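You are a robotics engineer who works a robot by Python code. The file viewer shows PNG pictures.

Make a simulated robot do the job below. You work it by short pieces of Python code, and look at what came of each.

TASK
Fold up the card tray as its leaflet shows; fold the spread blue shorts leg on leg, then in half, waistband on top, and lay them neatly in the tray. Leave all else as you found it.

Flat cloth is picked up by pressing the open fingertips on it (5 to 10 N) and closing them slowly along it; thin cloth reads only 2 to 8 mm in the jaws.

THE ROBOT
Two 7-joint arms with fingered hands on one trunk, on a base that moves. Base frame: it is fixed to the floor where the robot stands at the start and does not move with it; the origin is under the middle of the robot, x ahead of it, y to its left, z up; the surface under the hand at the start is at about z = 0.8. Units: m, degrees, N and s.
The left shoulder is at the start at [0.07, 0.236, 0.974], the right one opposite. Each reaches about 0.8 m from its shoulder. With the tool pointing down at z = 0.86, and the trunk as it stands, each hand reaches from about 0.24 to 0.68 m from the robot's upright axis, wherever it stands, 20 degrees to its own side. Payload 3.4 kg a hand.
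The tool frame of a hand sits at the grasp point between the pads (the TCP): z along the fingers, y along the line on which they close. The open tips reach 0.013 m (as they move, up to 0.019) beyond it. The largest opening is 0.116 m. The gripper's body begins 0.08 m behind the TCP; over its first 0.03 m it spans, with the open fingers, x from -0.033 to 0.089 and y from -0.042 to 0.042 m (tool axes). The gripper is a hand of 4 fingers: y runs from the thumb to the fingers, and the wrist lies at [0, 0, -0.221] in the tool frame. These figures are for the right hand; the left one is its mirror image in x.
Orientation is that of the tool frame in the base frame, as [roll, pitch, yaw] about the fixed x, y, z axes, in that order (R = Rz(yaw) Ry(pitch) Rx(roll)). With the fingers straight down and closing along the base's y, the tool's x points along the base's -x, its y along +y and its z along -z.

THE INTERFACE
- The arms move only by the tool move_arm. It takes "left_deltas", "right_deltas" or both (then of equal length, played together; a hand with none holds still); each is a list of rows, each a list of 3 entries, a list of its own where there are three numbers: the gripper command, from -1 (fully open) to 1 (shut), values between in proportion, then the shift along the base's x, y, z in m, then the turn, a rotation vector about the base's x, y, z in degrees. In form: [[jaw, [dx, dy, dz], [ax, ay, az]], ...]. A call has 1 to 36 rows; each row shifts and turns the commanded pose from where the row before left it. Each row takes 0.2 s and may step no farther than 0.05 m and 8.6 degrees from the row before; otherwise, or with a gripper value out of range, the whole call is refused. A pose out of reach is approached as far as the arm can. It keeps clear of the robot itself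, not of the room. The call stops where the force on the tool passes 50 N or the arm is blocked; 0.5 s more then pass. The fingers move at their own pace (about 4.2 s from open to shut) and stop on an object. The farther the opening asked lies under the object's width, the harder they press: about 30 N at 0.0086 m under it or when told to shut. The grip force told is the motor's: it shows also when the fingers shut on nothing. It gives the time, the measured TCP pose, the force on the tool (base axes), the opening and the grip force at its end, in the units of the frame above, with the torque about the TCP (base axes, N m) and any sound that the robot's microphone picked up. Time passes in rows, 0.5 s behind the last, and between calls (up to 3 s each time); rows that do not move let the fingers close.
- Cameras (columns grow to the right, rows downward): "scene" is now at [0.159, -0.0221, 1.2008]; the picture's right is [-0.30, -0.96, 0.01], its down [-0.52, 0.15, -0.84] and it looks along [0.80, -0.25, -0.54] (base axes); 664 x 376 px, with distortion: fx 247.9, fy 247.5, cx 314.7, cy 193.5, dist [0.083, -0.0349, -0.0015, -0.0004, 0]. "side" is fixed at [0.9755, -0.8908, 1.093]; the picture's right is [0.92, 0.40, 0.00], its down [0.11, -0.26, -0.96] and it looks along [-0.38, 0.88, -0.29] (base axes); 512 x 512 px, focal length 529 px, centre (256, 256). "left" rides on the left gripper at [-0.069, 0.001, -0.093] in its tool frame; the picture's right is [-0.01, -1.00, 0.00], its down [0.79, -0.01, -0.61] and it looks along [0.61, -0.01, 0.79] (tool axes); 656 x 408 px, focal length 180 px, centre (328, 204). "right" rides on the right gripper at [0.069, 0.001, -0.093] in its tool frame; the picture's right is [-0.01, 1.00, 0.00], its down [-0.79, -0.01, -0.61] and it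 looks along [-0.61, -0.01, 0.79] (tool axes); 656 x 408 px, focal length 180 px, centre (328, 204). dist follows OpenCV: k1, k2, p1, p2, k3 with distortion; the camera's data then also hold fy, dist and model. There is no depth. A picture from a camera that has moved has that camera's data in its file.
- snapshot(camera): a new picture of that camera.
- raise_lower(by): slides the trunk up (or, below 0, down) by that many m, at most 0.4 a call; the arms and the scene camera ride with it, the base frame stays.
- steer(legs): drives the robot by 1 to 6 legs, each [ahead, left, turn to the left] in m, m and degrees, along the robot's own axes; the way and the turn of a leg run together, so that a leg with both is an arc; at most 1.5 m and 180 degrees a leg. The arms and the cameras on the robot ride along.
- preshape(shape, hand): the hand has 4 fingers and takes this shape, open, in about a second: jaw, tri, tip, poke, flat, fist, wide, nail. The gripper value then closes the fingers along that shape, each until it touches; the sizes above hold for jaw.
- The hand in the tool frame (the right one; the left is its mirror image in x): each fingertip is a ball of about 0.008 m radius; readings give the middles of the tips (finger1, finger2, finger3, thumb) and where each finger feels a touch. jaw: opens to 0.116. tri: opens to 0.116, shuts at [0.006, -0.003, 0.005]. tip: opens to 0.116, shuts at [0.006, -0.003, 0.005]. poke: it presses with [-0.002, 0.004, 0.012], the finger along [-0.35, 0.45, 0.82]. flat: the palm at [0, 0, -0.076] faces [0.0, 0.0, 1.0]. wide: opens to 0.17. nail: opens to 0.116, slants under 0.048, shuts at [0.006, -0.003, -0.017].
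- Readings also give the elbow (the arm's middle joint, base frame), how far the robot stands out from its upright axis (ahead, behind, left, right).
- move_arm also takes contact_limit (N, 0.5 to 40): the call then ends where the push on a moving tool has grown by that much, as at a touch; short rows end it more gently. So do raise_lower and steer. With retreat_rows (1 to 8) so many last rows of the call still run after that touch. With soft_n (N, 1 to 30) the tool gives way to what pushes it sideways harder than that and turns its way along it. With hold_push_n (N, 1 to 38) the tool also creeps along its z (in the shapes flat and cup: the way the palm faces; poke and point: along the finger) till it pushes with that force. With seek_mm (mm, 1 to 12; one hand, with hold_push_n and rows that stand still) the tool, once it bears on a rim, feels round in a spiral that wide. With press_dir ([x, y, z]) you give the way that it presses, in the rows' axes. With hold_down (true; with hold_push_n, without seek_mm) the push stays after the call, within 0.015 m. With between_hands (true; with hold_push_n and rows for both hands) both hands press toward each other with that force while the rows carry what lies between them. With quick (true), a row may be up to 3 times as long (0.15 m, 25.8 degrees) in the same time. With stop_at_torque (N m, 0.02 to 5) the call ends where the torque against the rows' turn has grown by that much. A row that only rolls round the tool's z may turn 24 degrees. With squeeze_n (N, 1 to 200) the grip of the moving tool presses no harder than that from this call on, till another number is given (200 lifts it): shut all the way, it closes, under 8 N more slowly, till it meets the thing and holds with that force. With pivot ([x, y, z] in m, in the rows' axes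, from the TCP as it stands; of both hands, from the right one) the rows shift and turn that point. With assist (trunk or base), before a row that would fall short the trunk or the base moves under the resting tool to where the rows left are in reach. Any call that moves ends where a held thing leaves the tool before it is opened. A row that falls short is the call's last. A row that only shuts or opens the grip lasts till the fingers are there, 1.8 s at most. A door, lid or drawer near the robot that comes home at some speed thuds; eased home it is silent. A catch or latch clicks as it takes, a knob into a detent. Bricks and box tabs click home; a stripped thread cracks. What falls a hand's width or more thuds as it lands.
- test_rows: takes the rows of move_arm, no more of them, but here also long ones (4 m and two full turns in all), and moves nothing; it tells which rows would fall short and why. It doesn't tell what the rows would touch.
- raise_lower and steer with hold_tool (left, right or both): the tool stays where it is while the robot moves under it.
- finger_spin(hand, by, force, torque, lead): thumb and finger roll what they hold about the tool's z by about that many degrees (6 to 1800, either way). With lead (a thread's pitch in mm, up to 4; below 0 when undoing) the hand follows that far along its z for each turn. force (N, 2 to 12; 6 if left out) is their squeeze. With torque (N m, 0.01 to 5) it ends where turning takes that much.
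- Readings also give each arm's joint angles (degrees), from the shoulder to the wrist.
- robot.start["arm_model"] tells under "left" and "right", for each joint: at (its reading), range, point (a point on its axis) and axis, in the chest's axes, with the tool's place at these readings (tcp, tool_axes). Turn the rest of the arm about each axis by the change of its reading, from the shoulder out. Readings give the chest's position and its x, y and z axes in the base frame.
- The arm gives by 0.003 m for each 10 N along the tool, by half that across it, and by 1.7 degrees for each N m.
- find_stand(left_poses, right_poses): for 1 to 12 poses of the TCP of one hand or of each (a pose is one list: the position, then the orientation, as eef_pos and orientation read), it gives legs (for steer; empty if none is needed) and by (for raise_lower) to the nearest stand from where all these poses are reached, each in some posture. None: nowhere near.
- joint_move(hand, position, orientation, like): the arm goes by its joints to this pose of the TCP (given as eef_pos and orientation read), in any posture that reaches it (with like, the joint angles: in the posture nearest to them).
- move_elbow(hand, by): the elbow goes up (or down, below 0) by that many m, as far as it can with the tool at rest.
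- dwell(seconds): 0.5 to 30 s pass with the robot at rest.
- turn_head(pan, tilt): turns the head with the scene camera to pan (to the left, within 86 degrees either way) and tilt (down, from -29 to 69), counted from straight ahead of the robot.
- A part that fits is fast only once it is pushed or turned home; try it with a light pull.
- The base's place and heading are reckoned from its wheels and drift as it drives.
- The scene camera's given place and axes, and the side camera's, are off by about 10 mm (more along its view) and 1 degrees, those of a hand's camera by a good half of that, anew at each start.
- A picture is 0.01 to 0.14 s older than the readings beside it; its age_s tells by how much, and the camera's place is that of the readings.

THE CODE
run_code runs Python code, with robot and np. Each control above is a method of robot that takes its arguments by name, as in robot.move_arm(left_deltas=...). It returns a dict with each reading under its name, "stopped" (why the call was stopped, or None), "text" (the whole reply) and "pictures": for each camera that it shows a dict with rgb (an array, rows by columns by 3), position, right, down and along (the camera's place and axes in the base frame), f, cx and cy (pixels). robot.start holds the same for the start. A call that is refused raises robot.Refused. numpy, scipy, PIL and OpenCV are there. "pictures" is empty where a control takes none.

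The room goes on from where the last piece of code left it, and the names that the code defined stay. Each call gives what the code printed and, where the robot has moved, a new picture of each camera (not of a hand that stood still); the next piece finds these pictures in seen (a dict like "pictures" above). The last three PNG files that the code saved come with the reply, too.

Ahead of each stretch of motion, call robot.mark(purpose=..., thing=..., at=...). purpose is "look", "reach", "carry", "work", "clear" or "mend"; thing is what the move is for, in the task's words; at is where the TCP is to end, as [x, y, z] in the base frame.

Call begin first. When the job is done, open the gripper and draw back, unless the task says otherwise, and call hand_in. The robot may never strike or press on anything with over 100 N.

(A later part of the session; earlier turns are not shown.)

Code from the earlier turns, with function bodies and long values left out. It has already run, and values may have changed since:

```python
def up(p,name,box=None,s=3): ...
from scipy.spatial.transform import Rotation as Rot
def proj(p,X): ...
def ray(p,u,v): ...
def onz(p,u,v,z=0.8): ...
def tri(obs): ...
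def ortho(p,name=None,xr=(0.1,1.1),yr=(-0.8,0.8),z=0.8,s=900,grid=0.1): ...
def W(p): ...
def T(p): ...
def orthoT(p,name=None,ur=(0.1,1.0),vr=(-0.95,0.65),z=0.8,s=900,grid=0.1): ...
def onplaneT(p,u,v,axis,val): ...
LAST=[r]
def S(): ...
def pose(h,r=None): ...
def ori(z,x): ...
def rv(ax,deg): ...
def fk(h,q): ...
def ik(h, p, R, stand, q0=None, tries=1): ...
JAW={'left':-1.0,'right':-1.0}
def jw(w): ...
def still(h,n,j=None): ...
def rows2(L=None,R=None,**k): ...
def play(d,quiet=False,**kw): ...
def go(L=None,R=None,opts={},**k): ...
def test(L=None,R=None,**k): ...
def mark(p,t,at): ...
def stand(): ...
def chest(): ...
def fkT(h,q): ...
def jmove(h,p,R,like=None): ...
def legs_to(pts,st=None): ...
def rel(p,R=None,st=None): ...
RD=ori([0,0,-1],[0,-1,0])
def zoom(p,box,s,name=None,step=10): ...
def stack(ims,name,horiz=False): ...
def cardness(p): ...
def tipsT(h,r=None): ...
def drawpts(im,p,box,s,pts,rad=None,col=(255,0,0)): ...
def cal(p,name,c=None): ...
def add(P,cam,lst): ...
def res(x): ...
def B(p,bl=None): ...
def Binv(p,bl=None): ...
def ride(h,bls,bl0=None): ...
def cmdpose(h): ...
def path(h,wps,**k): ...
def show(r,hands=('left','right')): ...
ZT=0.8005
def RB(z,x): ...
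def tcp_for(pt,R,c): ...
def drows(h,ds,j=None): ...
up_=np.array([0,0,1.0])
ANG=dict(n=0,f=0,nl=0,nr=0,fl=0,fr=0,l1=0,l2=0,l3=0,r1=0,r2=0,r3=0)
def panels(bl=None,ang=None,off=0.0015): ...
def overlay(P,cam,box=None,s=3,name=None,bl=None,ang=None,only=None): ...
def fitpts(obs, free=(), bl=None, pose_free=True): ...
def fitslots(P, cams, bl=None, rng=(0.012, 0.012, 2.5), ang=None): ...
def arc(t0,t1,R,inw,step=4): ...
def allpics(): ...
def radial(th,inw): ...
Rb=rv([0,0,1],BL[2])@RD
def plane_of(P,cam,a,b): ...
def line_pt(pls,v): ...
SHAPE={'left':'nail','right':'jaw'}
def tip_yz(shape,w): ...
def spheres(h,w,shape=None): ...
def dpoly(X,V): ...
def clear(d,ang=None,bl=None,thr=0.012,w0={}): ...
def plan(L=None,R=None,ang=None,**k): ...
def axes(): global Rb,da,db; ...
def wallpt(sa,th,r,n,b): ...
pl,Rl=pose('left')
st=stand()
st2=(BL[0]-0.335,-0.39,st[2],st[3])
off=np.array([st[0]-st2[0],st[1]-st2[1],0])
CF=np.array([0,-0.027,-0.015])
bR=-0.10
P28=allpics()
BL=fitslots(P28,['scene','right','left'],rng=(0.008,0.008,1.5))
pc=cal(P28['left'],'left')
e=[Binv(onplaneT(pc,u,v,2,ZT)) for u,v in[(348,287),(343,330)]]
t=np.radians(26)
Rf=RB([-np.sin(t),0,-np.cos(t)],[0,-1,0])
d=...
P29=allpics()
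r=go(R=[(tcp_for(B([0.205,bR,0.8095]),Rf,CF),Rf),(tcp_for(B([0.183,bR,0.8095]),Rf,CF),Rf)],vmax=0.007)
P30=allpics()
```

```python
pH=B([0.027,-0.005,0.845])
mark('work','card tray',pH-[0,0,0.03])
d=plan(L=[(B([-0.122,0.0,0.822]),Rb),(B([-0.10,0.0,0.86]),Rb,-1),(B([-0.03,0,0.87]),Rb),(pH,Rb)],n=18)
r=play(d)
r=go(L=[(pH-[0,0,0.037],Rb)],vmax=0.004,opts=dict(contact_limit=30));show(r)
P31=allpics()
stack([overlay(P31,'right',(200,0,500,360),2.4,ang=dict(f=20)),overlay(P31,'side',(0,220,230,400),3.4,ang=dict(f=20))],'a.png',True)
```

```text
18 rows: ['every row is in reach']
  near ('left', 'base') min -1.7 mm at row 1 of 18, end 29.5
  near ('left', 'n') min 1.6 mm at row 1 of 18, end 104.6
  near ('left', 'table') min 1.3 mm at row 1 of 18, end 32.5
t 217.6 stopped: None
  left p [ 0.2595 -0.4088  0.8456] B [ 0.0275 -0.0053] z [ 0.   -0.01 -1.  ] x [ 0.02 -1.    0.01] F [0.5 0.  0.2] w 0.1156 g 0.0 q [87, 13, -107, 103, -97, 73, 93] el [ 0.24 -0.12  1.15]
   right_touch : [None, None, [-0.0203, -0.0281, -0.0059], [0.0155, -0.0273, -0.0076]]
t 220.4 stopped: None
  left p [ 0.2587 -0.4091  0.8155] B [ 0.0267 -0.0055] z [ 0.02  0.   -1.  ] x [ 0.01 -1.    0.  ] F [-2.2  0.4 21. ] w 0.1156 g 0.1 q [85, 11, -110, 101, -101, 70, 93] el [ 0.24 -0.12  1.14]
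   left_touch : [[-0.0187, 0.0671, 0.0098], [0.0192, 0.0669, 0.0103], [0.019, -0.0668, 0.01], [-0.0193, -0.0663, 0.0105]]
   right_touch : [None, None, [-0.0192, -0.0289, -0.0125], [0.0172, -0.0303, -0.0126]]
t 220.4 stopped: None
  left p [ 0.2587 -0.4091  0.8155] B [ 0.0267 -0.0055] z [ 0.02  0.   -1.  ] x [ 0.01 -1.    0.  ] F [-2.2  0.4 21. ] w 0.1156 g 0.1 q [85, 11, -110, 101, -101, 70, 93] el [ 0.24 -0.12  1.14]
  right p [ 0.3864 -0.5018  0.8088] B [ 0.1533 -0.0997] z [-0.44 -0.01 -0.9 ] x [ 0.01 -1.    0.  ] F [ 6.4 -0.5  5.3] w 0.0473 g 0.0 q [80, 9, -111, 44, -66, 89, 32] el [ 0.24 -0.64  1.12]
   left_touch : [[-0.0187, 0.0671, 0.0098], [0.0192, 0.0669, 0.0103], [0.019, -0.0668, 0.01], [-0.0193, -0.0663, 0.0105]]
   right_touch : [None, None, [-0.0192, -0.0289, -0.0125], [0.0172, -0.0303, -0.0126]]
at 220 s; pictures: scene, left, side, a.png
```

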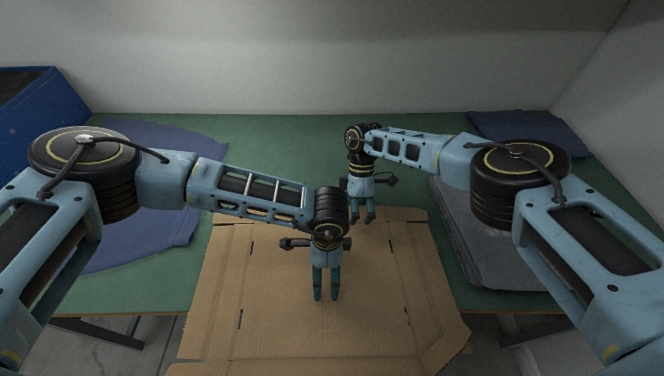

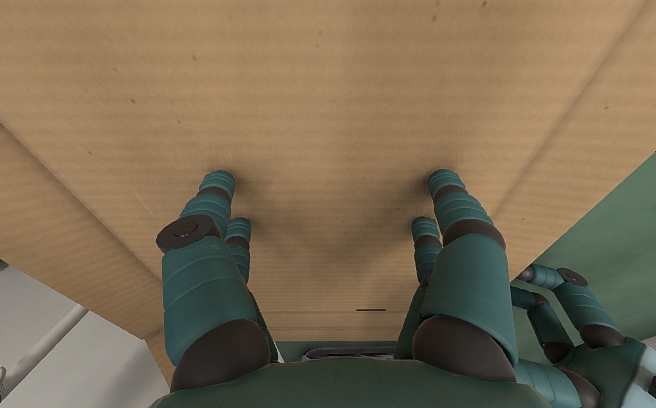

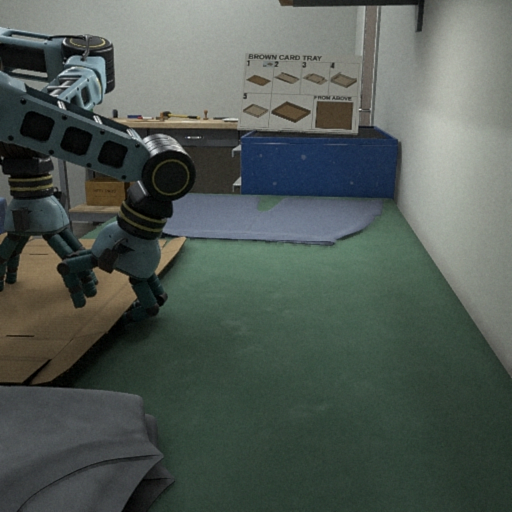

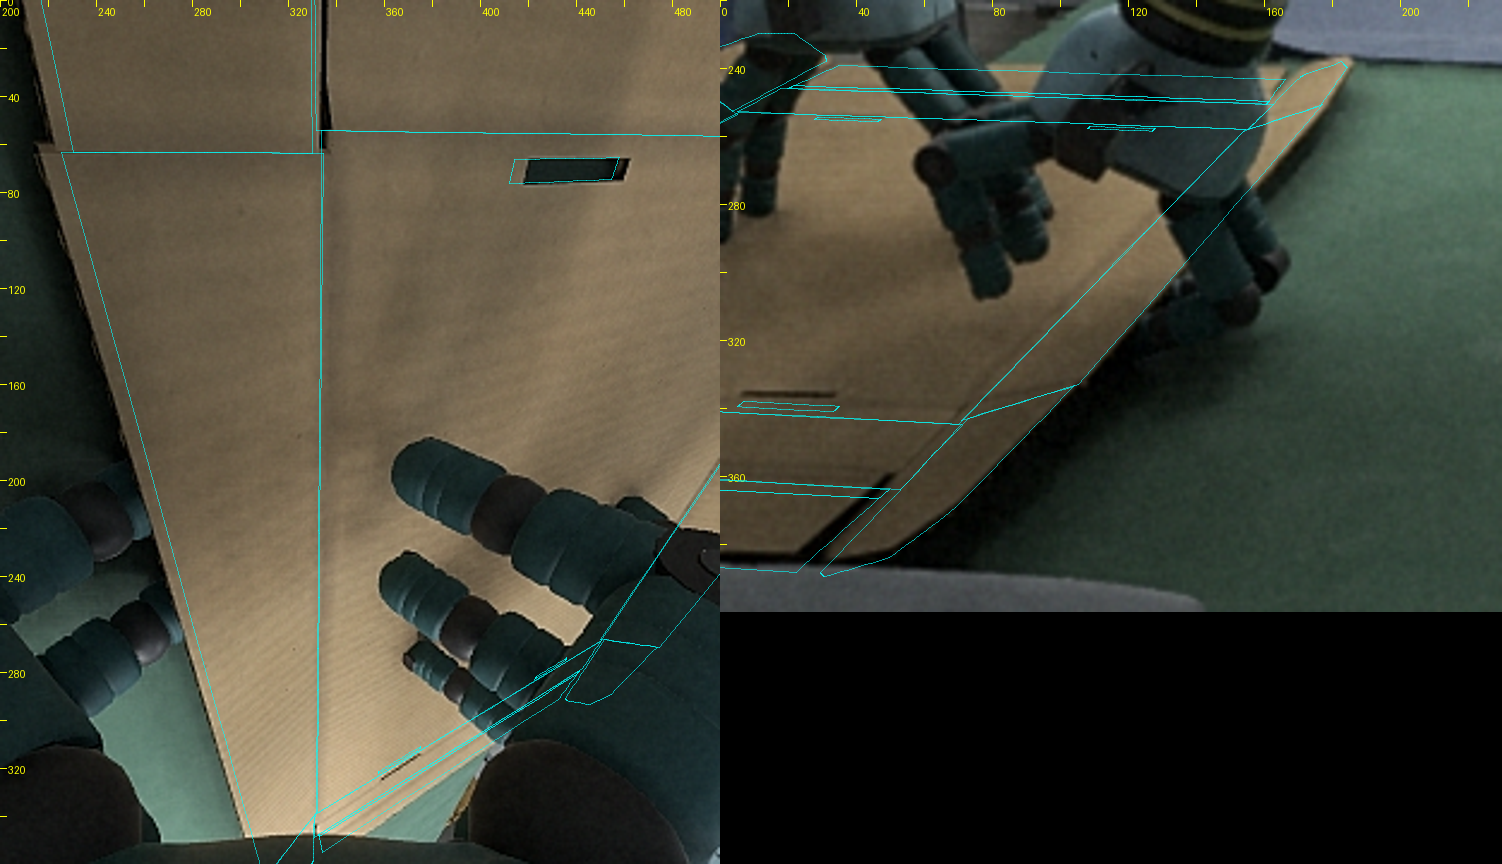

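```python
r=play({'left_deltas':drows('left',[-up_*0.0015]*2)},quiet=True)
def RF(tl): t=np.radians(tl);return RB([-np.sin(t),0,-np.cos(t)],[0,-1,0])
mark('work','card tray',tcp_for(wallpt(1,140,0.037,0.009,bR),RF(12),CF))
w_=[(tcp_for(wallpt(1,a,0.037,0.009,bR),RF(tl),CF),RF(tl)) for a,tl in[(28,26),(40,26),(52,25),(64,23),(76,21),(88,19),(100,17)]]
d=plan(R=w_,vmax=0.0045);r=play(d);show(r)
P32=allpics()
b1=fitslots(P32,['right','scene'],rng=(0.01,0.006,1.5))
stack([overlay(P32,'right',(200,0,500,360),2.4,ang=dict(f=85),bl=b1),overlay(P32,'left',(330,100,656,380),2.4,ang=dict(f=85),bl=b1)],'a.png',True)
```

```text
13 rows: ['every row is in reach']
  near ('right', 'f') min -1.7 mm at row 1 of 13, end 28.5
  near ('right', 'table') min 1.3 mm at row 1 of 13, end 31.5
t 224.7 stopped: None
  right p [ 0.354  -0.5045  0.8312] B [ 0.1209 -0.102 ] z [-0.3  -0.   -0.95] x [ 0.02 -1.    0.  ] F [11.5 -2.7 -8. ] w 0.0473 g 7.5 q [88, 24, -113, 78, -73, 78, 48] el [ 0.23 -0.71  1.16]
   left_touch : [[-0.0192, 0.0675, 0.0104], [0.0188, 0.0666, 0.0103], [0.0195, -0.0662, 0.0103], [-0.0173, -0.0659, 0.0105]]
   right_touch : [None, None, [-0.0183, -0.0253, -0.0105], [0.018, -0.0244, -0.0114]]
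t 224.7 stopped: None
  left p [ 0.2576 -0.4102  0.8133] B [ 0.0256 -0.0067] z [ 0. -0. -1.] x [-0. -1.  0.] F [-5.2  1.4 24.8] w 0.1159 g 0.0 q [84, 11, -110, 100, -100, 70, 92] el [ 0.24 -0.12  1.14]
  right p [ 0.354  -0.5045  0.8312] B [ 0.1209 -0.102 ] z [-0.3  -0.   -0.95] x [ 0.02 -1.    0.  ] F [11.5 -2.7 -8. ] w 0.0473 g 7.5 q [88, 24, -113, 78, -73, 78, 48] el [ 0.23 -0.71  1.16]
   left_touch : [[-0.0192, 0.0675, 0.0104], [0.0188, 0.0666, 0.0103], [0.0195, -0.0662, 0.0103], [-0.0173, -0.0659, 0.0105]]
   right_touch : [None, None, [-0.0183, -0.0253, -0.0105], [0.018, -0.0244, -0.0114]]
slots fit [ 0.2309 -0.4026 -0.2248] -20.6
at 225 s; pictures: scene, right, side, a.png
```

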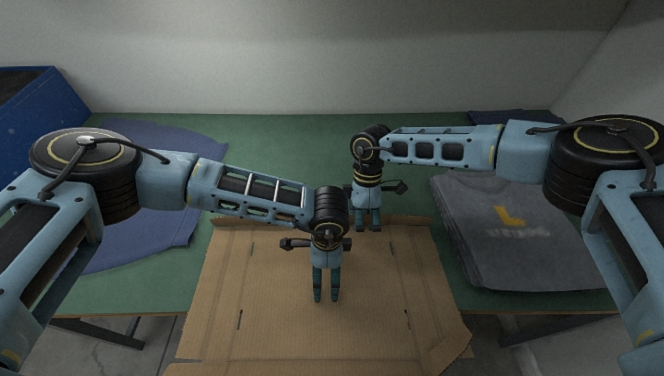

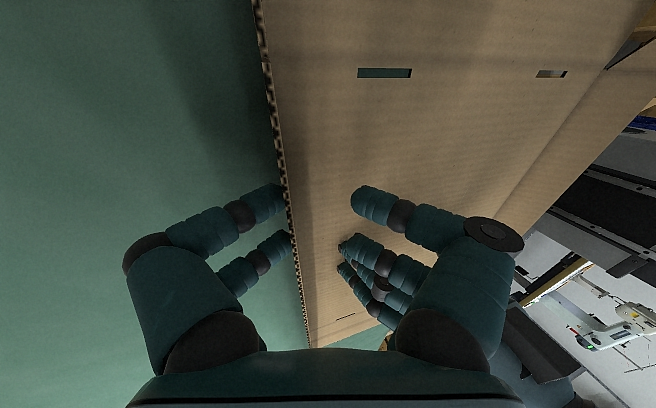

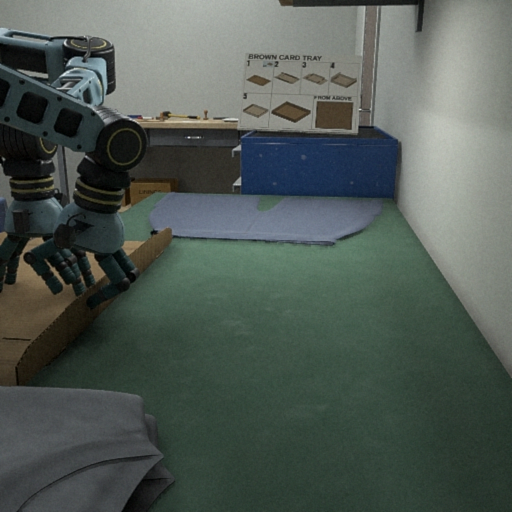

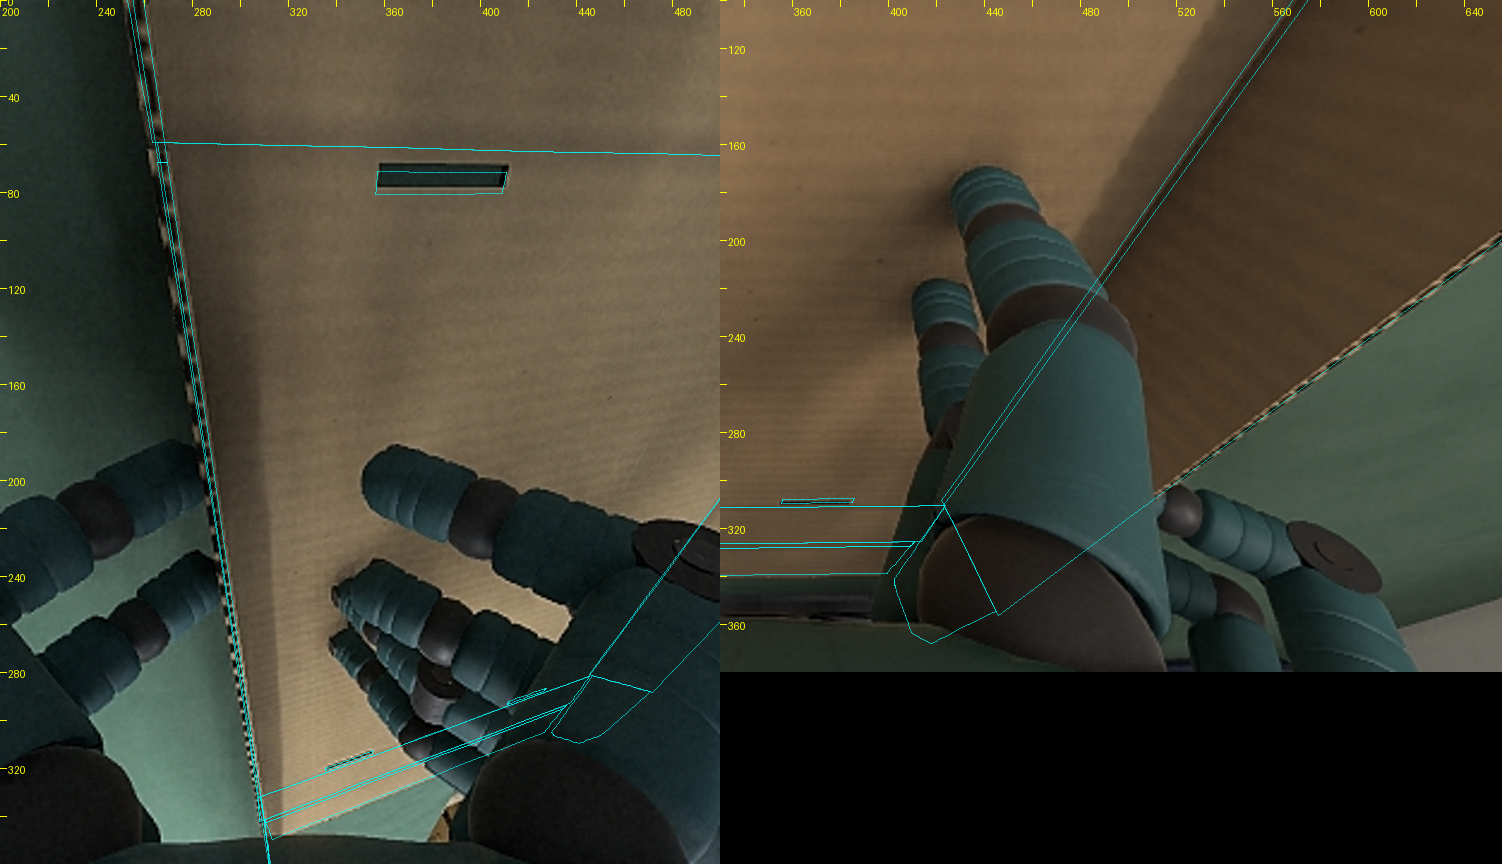

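```python
BL=np.array([0.2305,-0.4035,-0.2]);axes()
w_=[(tcp_for(wallpt(1,a,0.037,0.009,bR),RF(tl),CF),RF(tl)) for a,tl in[(108,15),(120,13),(134,11),(148,10)]]
d=plan(R=w_,vmax=0.0045,ang=dict(f=138));r=play(d);show(r)
P33=allpics()
w_=[(tcp_for(wallpt(1,a,0.037,0.009,bR),RF(tl),CF),RF(tl)) for a,tl in[(130,10),(110,10),(90,10),(72,10)]]
r=go(R=w_,vmax=0.008)
P34=allpics()
stack([overlay(P33,'right',(200,0,450,360),2.4,ang=dict(f=135)),overlay(P34,'right',(200,0,450,360),2.4,ang=dict(f=90))],'a.png',True)
```

```text
10 rows: ['every row is in reach']
  near ('right', 'f') min -6.2 mm at row 10 of 10, end -6.2
t 227.7 stopped: None
  right p [ 0.3278 -0.5033  0.8227] B [ 0.0976 -0.0995] z [-0.16  0.   -0.99] x [-0.01 -1.   -0.  ] F [16.3  0.   8.9] w 0.0473 g 4.2 q [91, 31, -116, 95, -82, 69, 61] el [ 0.22 -0.74  1.17]
   left_touch : [[-0.0188, 0.0651, 0.0103], [0.0191, 0.066, 0.0108], [0.019, -0.0659, 0.0105], [-0.0196, -0.0662, 0.0102]]
   right_touch : [None, None, [-0.0181, -0.0289, -0.004], [0.019, -0.0296, -0.0035]]
t 227.7 stopped: None
  left p [ 0.2571 -0.4102  0.8132] B [ 0.0266 -0.0066] z [-0. -0. -1.] x [-0. -1.  0.] F [-4.5 -0.4 24. ] w 0.1142 g 0.0 q [84, 11, -110, 100, -100, 70, 92] el [ 0.23 -0.12  1.14]
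  right p [ 0.3278 -0.5033  0.8227] B [ 0.0976 -0.0995] z [-0.16  0.   -0.99] x [-0.01 -1.   -0.  ] F [16.3  0.   8.9] w 0.0473 g 4.2 q [91, 31, -116, 95, -82, 69, 61] el [ 0.22 -0.74  1.17]
   left_touch : [[-0.0188, 0.0651, 0.0103], [0.0191, 0.066, 0.0108], [0.019, -0.0659, 0.0105], [-0.0196, -0.0662, 0.0102]]
   right_touch : [None, None, [-0.0181, -0.0289, -0.004], [0.019, -0.0296, -0.0035]]
t 231.0 stopped: stopped in row 8 (right hand): the held thing left the tool; the commanded pose is now the measured one
  right p [ 0.3698 -0.5034  0.8223] B [ 0.1396 -0.0994] z [-0.19 -0.01 -0.98] x [-0.01 -1.    0.01] F [0.5 0.  0. ] w 0.0459 g 0.1 q [89, 25, -113, 80, -78, 73, 52] el [ 0.23 -0.71  1.16]
   left_touch : [[-0.0193, 0.0626, 0.0127], [0.0189, 0.062, 0.0132], [0.0186, -0.0646, 0.0116], [-0.0184, -0.0651, 0.012]]
at 231 s; pictures: scene, right, side, a.png
```

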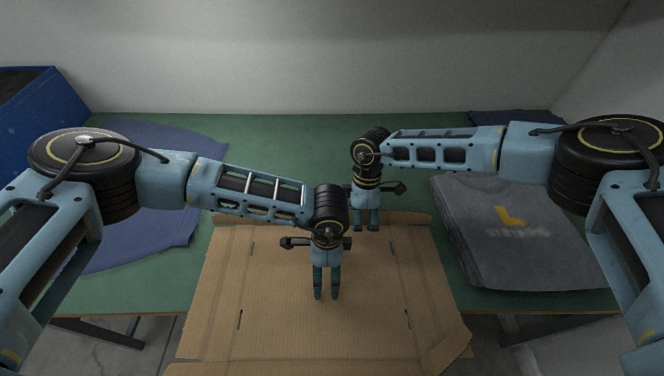

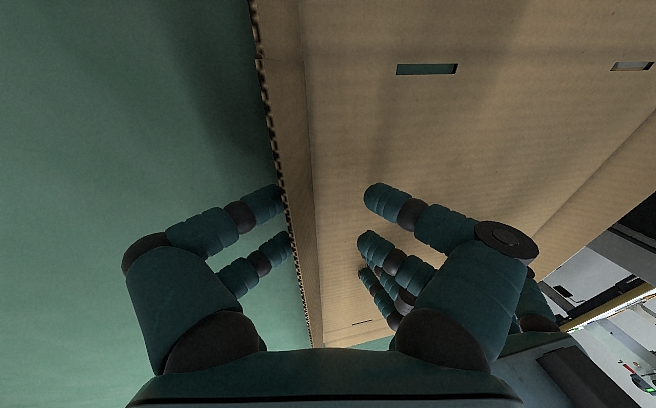

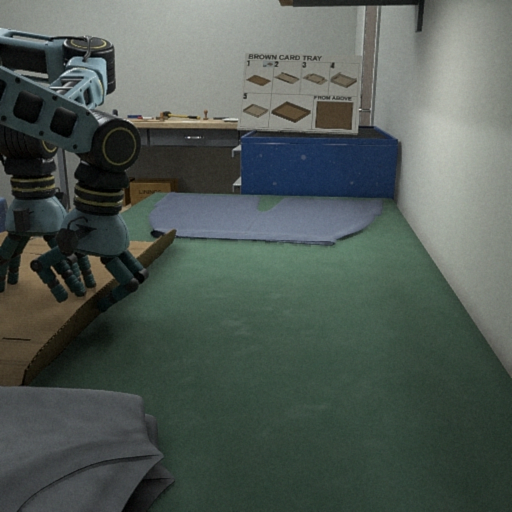

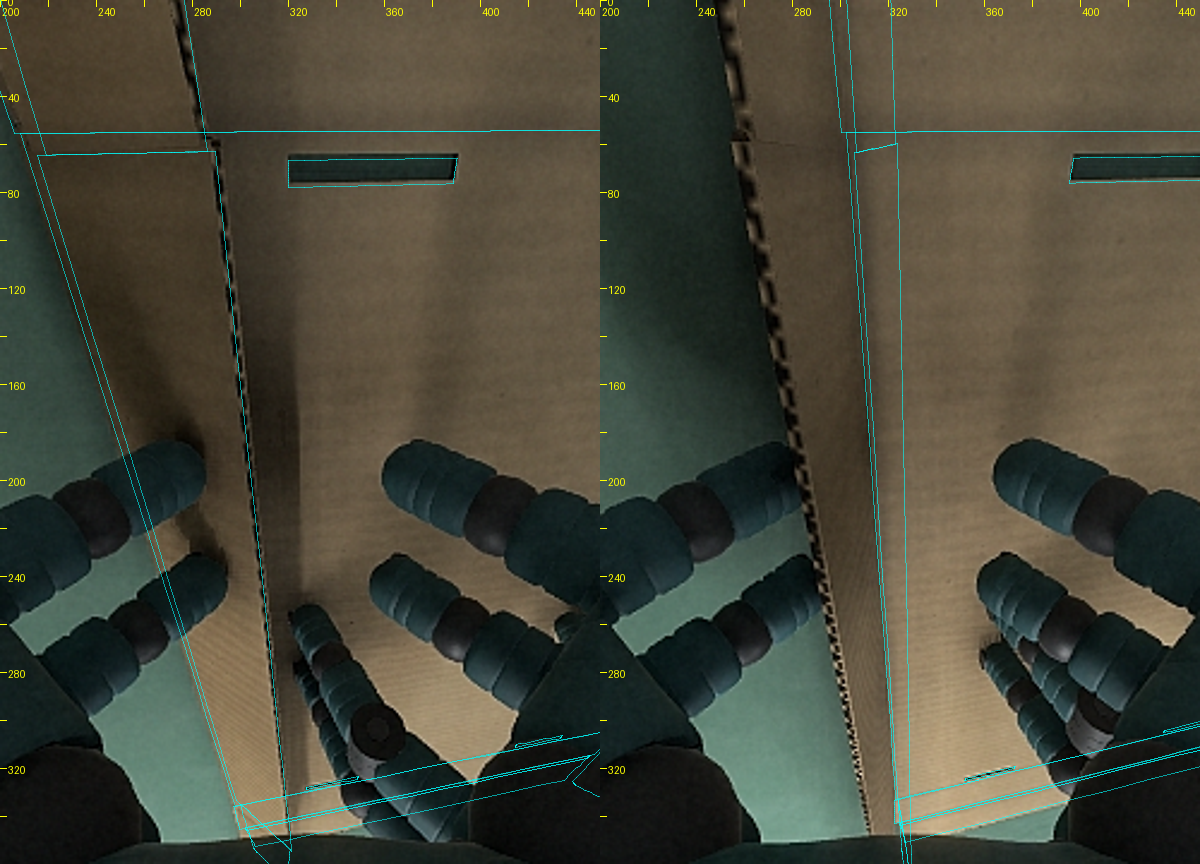

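```python
ANG['f']=68
_,g=fitpts([(P34,'right','f',(2,3,None),258,58),(P34,'right','f',(2,3,None),311,340)],free=['f'],pose_free=False);ANG.update(g)
mark('work','card tray',tcp_for(wallpt(1,180,0.037,0.009,bR),RF(10),CF))
r=go(L=[(B([0.026,-0.005,0.819]),Rb),(B([0.012,-0.005,0.819]),Rb),(B([0.012,-0.005,0.8055]),Rb)],vmax=0.005)
w_=[(tcp_for(wallpt(1,a,0.037,0.009,bR),RF(10),CF),RF(10)) for a in(80,95,110,125,140,152,165)]
r=go(R=w_,vmax=0.006);show(r)
P35=allpics()
overlay(P35,'right',(200,0,450,360),2.4,'a.png',ang=dict(f=152))
```

```text
fit [ 0.2305 -0.4035 -0.2   ] {'f': 67.8} res [ 0.1 -0.5]
t 232.0 stopped: stopped in row 1 (right hand): the held thing left the tool; the commanded pose is now the measured one
  left p [ 0.2578 -0.4106  0.8162] B [ 0.0273 -0.007 ] z [-0. -0. -1.] x [-0. -1.  0.] F [ 0.9 -0.5  0.8] w 0.1139 g 0.1 q [85, 11, -110, 101, -100, 71, 92] el [ 0.24 -0.12  1.14]
   left_touch : [[-0.0184, 0.0626, 0.0125], None, None, None]
t 235.9 stopped: None
  right p [ 0.3125 -0.5038  0.8108] B [ 0.0823 -0.1   ] z [-0.18  0.   -0.98] x [-0.01 -1.   -0.  ] F [ 1.3 -0.2  0.3] w 0.0459 g 0.0 q [90, 31, -116, 97, -84, 68, 63] el [ 0.22 -0.74  1.16]
t 235.9 stopped: None
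  left p [ 0.2573 -0.4106  0.8161] B [ 0.0268 -0.007 ] z [-0. -0. -1.] x [-0. -1.  0.] F [ 0.5 -0.5  0. ] w 0.1156 g 0.1 q [85, 11, -110, 101, -100, 70, 92] el [ 0.24 -0.12  1.14]
  right p [ 0.3125 -0.5038  0.8108] B [ 0.0823 -0.1   ] z [-0.18  0.   -0.98] x [-0.01 -1.   -0.  ] F [ 1.3 -0.2  0.3] w 0.0459 g 0.0 q [90, 31, -116, 97, -84, 68, 63] el [ 0.22 -0.74  1.16]
at 236 s; pictures: scene, right, side, a.png
```

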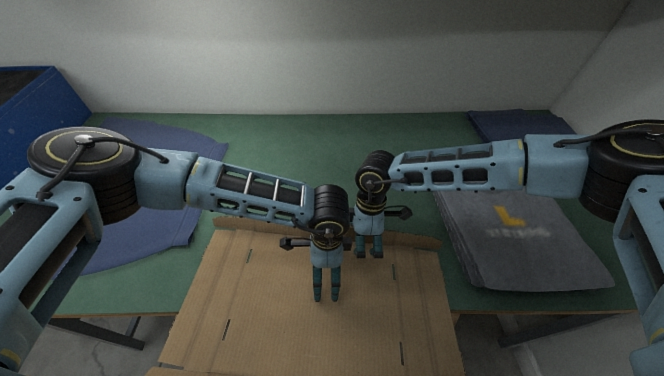

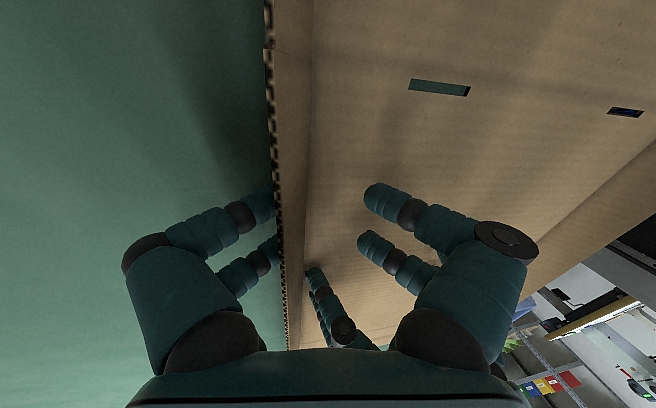

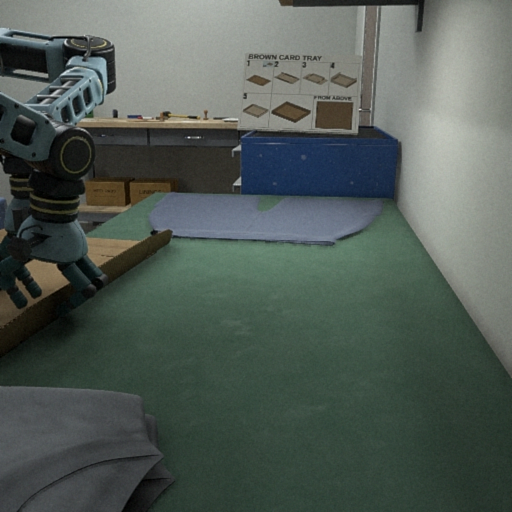

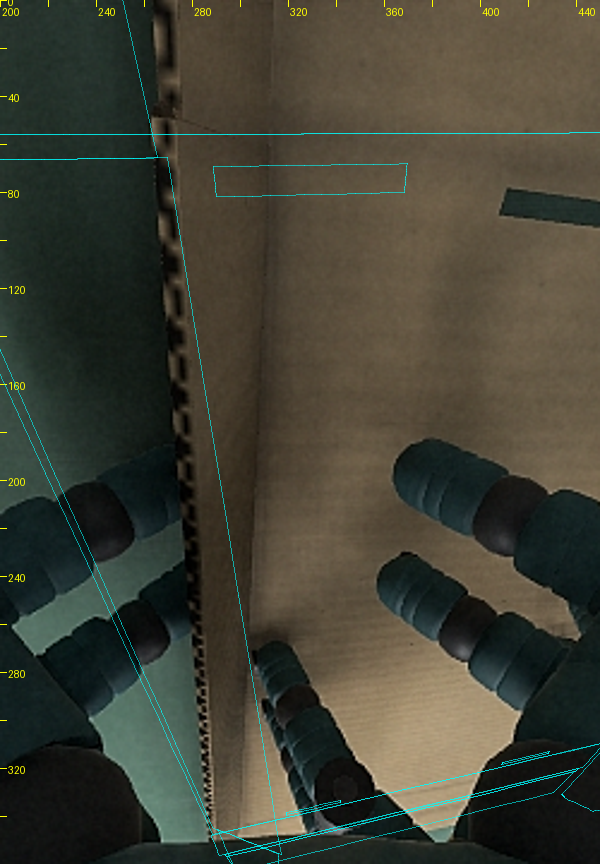

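```python
class Stop(Exception): pass
def play(d,quiet=False,ok=False,**kw):
    n=len(next(iter(d.values())));i=0;tries=0
    while i<n:
        r=robot.move_arm(**{k:v[i:i+36] for k,v in d.items()},**kw);LAST[0]=r
        for k,v in d.items(): JAW[k[:-7]]=v[i:i+36][-1][0]
        if r['stopped']: break
        i+=36
    if not quiet or r['stopped']: show(r,[k[:-7] for k in d])
    if r['stopped'] and not ok and not('contact_limit' in kw and 'as was asked' in r['stopped']): raise Stop(r['stopped'])
    return r
BL=fitslots(P35,['right','scene','left'],bl=[0.195,-0.39,-6],rng=(0.02,0.015,4));axes()
pc=cal(P35['scene'],'scene');print([onplaneT(pc,u,v,2,ZT) for u,v in[(100,316),(160,315.5),(470,312.5),(600,311)]])
stack([overlay(P35,'scene',(120,190,520,376),3.3),overlay(P35,'left',s=2)],'a.png')
```

```text
slots fit [ 0.1949 -0.3896 -7.6201] -24.7
[array([0.1687, 0.0552, 0.8005]), array([ 0.1665, -0.0655,  0.8005]), array([ 0.1662, -0.7081,  0.8005]), array([ 0.1683, -0.9746,  0.8005])]
at 236 s; pictures: a.png
```

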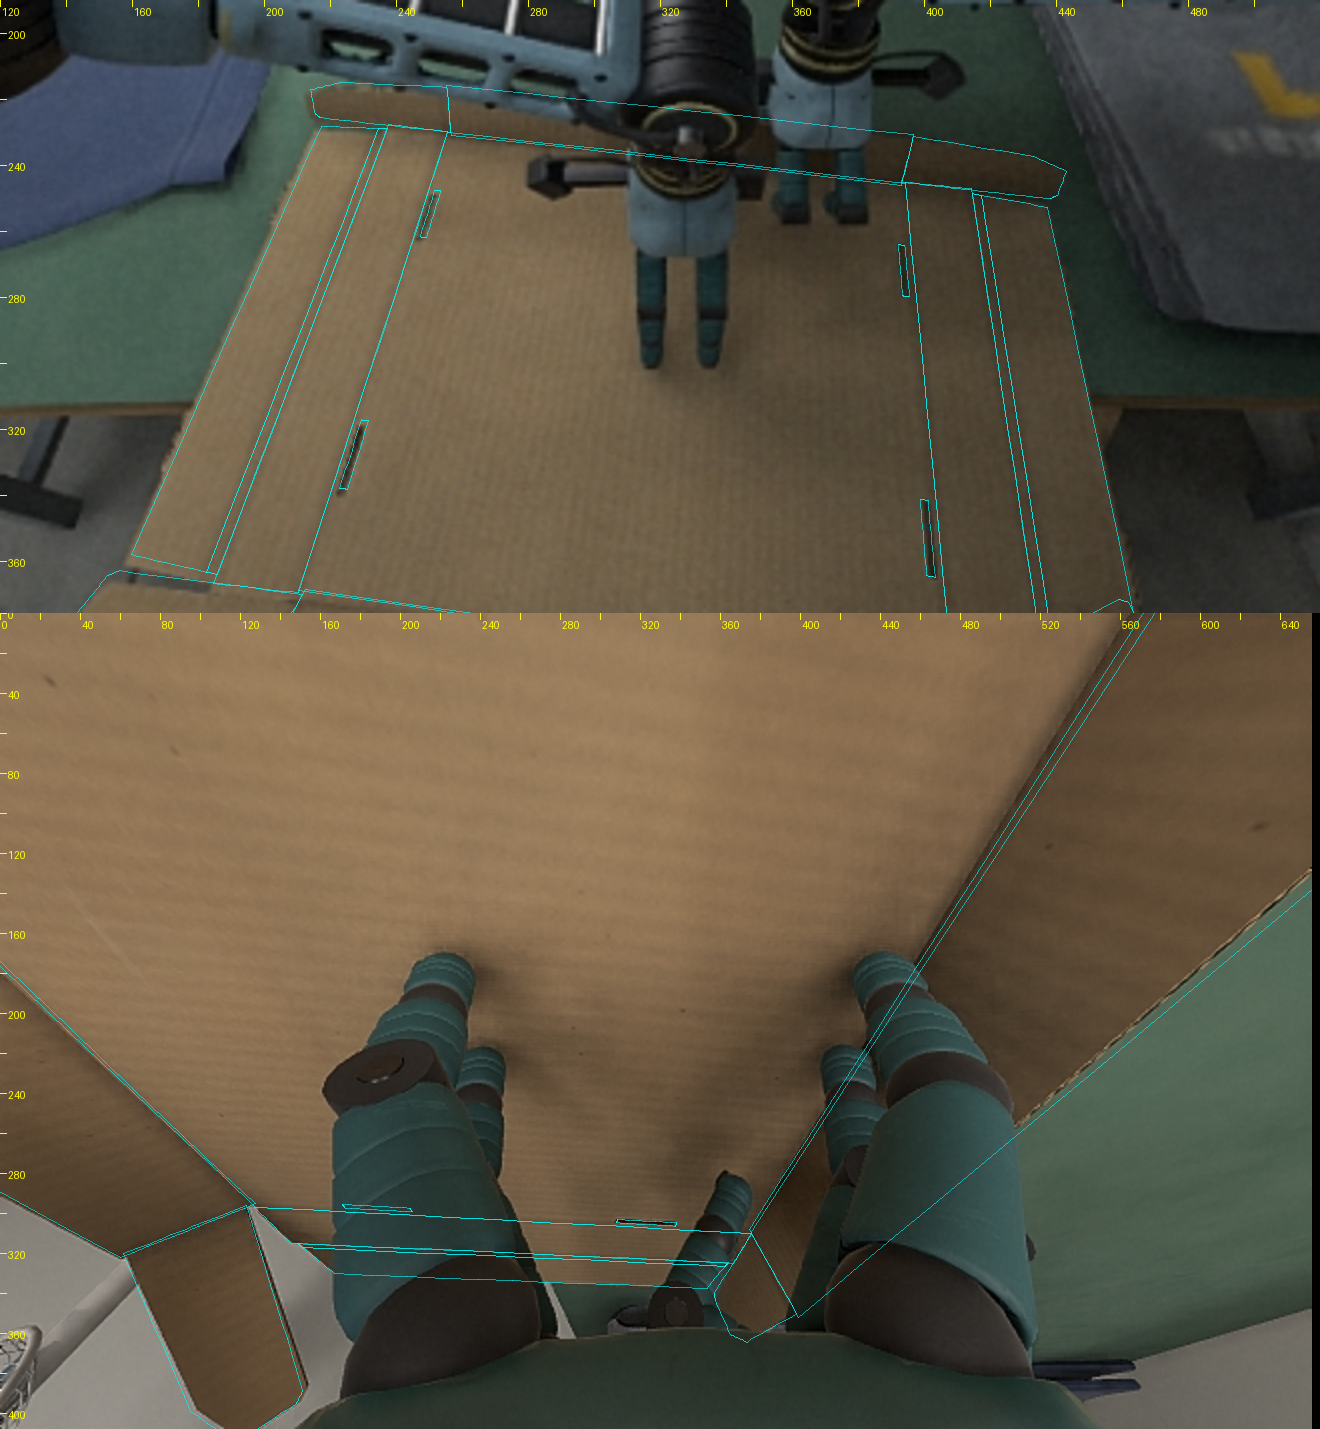

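```python
import re
HOLDING={'left':False,'right':False}
def play(d,quiet=False,ok=False,**kw):
    d={k:[list(x) for x in v] for k,v in d.items()};n=len(next(iter(d.values())));i=0;tries=0
    AB={}
    for k,v in d.items():
        p,R=cmdpose(k[:-7]);AB[k]=[]
        for j,dp,dr in v: p=p+T(dp);R=Rot.from_rotvec(np.radians(T(dr))).as_matrix()@R;AB[k].append((p,R))
    while i<n:
        r=robot.move_arm(**{k:v[i:i+36] for k,v in d.items()},**kw);LAST[0]=r
        for k,v in d.items(): JAW[k[:-7]]=v[i:i+36][-1][0]
        m=re.match(r'stopped in row (\d+) \((\w+) hand\): the held thing left',r['stopped'] or '')
        if m and not HOLDING[m.group(2)] and tries<3:
            tries+=1;i=min(i+int(m.group(1))-1,n-1);print('   (resumed after:',r['stopped'],')')
            for k in d:
                p,R=cmdpose(k[:-7]);d[k][i]=[d[k][i][0],W(AB[k][i][0]-p).tolist(),W(np.clip(np.degrees(Rot.from_matrix(AB[k][i][1]@R.T).as_rotvec()),-4.9,4.9)).tolist()]
            continue
        if r['stopped']: break
        i+=36
    if not quiet or r['stopped']: show(r,[k[:-7] for k in d])
    if r['stopped'] and not ok and not('contact_limit' in kw and 'as was asked' in r['stopped']): raise Stop(r['stopped'])
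    return r
ANG['f']=66;bq=float(Binv(pose('right')[0])[1]);print(bq)
pP=tcp_for(wallpt(1,68,0.034,0,bq),RF(14),[0,0,-0.018])
mark('mend','card tray',pP)
r=play(plan(R=[(pP,RF(14))],vmax=0.008,wmax=3))
r=play({'right_deltas':still('right',3,1.0)},squeeze_n=14);HOLDING['right']=True
tg=[[0.235,-0.397,-3.5],[0.272,-0.405,0]]
R_=[(p+[0,0,0.001],R) for p,R in ride('right',tg)]
pl=pose('left')[0]
d=plan(L=[(pl+[0,0,0.008],None),(B([0.012,-0.005,0.824],tg[-1]),RD)],R=[(pose('right')[0],None)]+R_,vmax=0.009,wmax=1.2)
r=play(d)
P36=allpics();BL=fitslots(P36,['right','scene','left'],bl=tg[-1],rng=(0.008,0.008,2));axes()
stack([overlay(P36,'scene',(120,170,520,376),3.3),overlay(P36,'right',s=2)],'a.png')
```

```text
-0.09761152285063131
5 rows: ['every row is in reach']
  near ('right', 'f') min -3.0 mm at row 1 of 5, end 18.0
t 237.6 stopped: None
  right p [ 0.3354 -0.5066  0.8163] B [ 0.1548 -0.0974] z [-0.24  0.03 -0.97] x [-0.13 -0.99  0.  ] F [ 0.6 -0.2  0.1] w 0.0456 g 0.0 q [88, 30, -114, 88, -78, 72, 62] el [ 0.22 -0.73  1.16]
t 240.2 stopped: None
  right p [ 0.3353 -0.5069  0.8161] B [ 0.1547 -0.0977] z [-0.24  0.03 -0.97] x [-0.12 -0.99 -0.  ] F [-0.2 -0.2  0.1] w 0.0 g 14.6 q [88, 30, -114, 88, -78, 72, 61] el [ 0.22 -0.73  1.16]
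   left_mean force : [0.61, -0.13, 0.12]
   left_touch : [None, None, [0.0189, -0.0666, 0.0118], None]
   right_mean force : [0.44, -0.18, 0.16]
   right_touch : [[0.0192, 0.0022, -0.0179], [-0.0194, 0.0028, -0.0184], [-0.019, -0.0009, -0.0193], [0.0195, -0.0005, -0.0183]]
12 rows: ['every row is in reach']
  near ('left', 'base') min 1.5 mm at row 1 of 12, end 8.5
  near ('left', 'f') min -9.1 mm at row 12 of 12, end -9.1
  near ('left', 'table') min 4.5 mm at row 1 of 12, end 11.5
  near ('right', 'f') min -9.0 mm at row 4 of 12, end 29.7
t 243.2 stopped: None
  left p [ 0.2843 -0.4096  0.824 ] B [ 0.0912 -0.008 ] z [-0. -0. -1.] x [ 0. -1.  0.] F [-0.  -0.1 -0.3] w 0.1156 g 0.0 q [85, 11, -108, 96, -97, 71, 87] el [ 0.24 -0.12  1.14]
  right p [ 0.4263 -0.5025  0.817 ] B [ 0.2443 -0.0813] z [-0.24  0.   -0.97] x [ 0. -1. -0.] F [-0.1  0.2  0.7] w 0.0 g 13.6 q [83, 14, -109, 53, -74, 80, 37] el [ 0.24 -0.66  1.13]
   right_touch : [[0.0188, 0.0033, -0.0187], [-0.0194, 0.002, -0.0177], [-0.0192, -0.001, -0.019], [0.0189, -0.0007, -0.0193]]
slots fit [ 0.2727 -0.403  -0.9566] -24.0
at 243 s; pictures: scene, right, left, side, a.png
```

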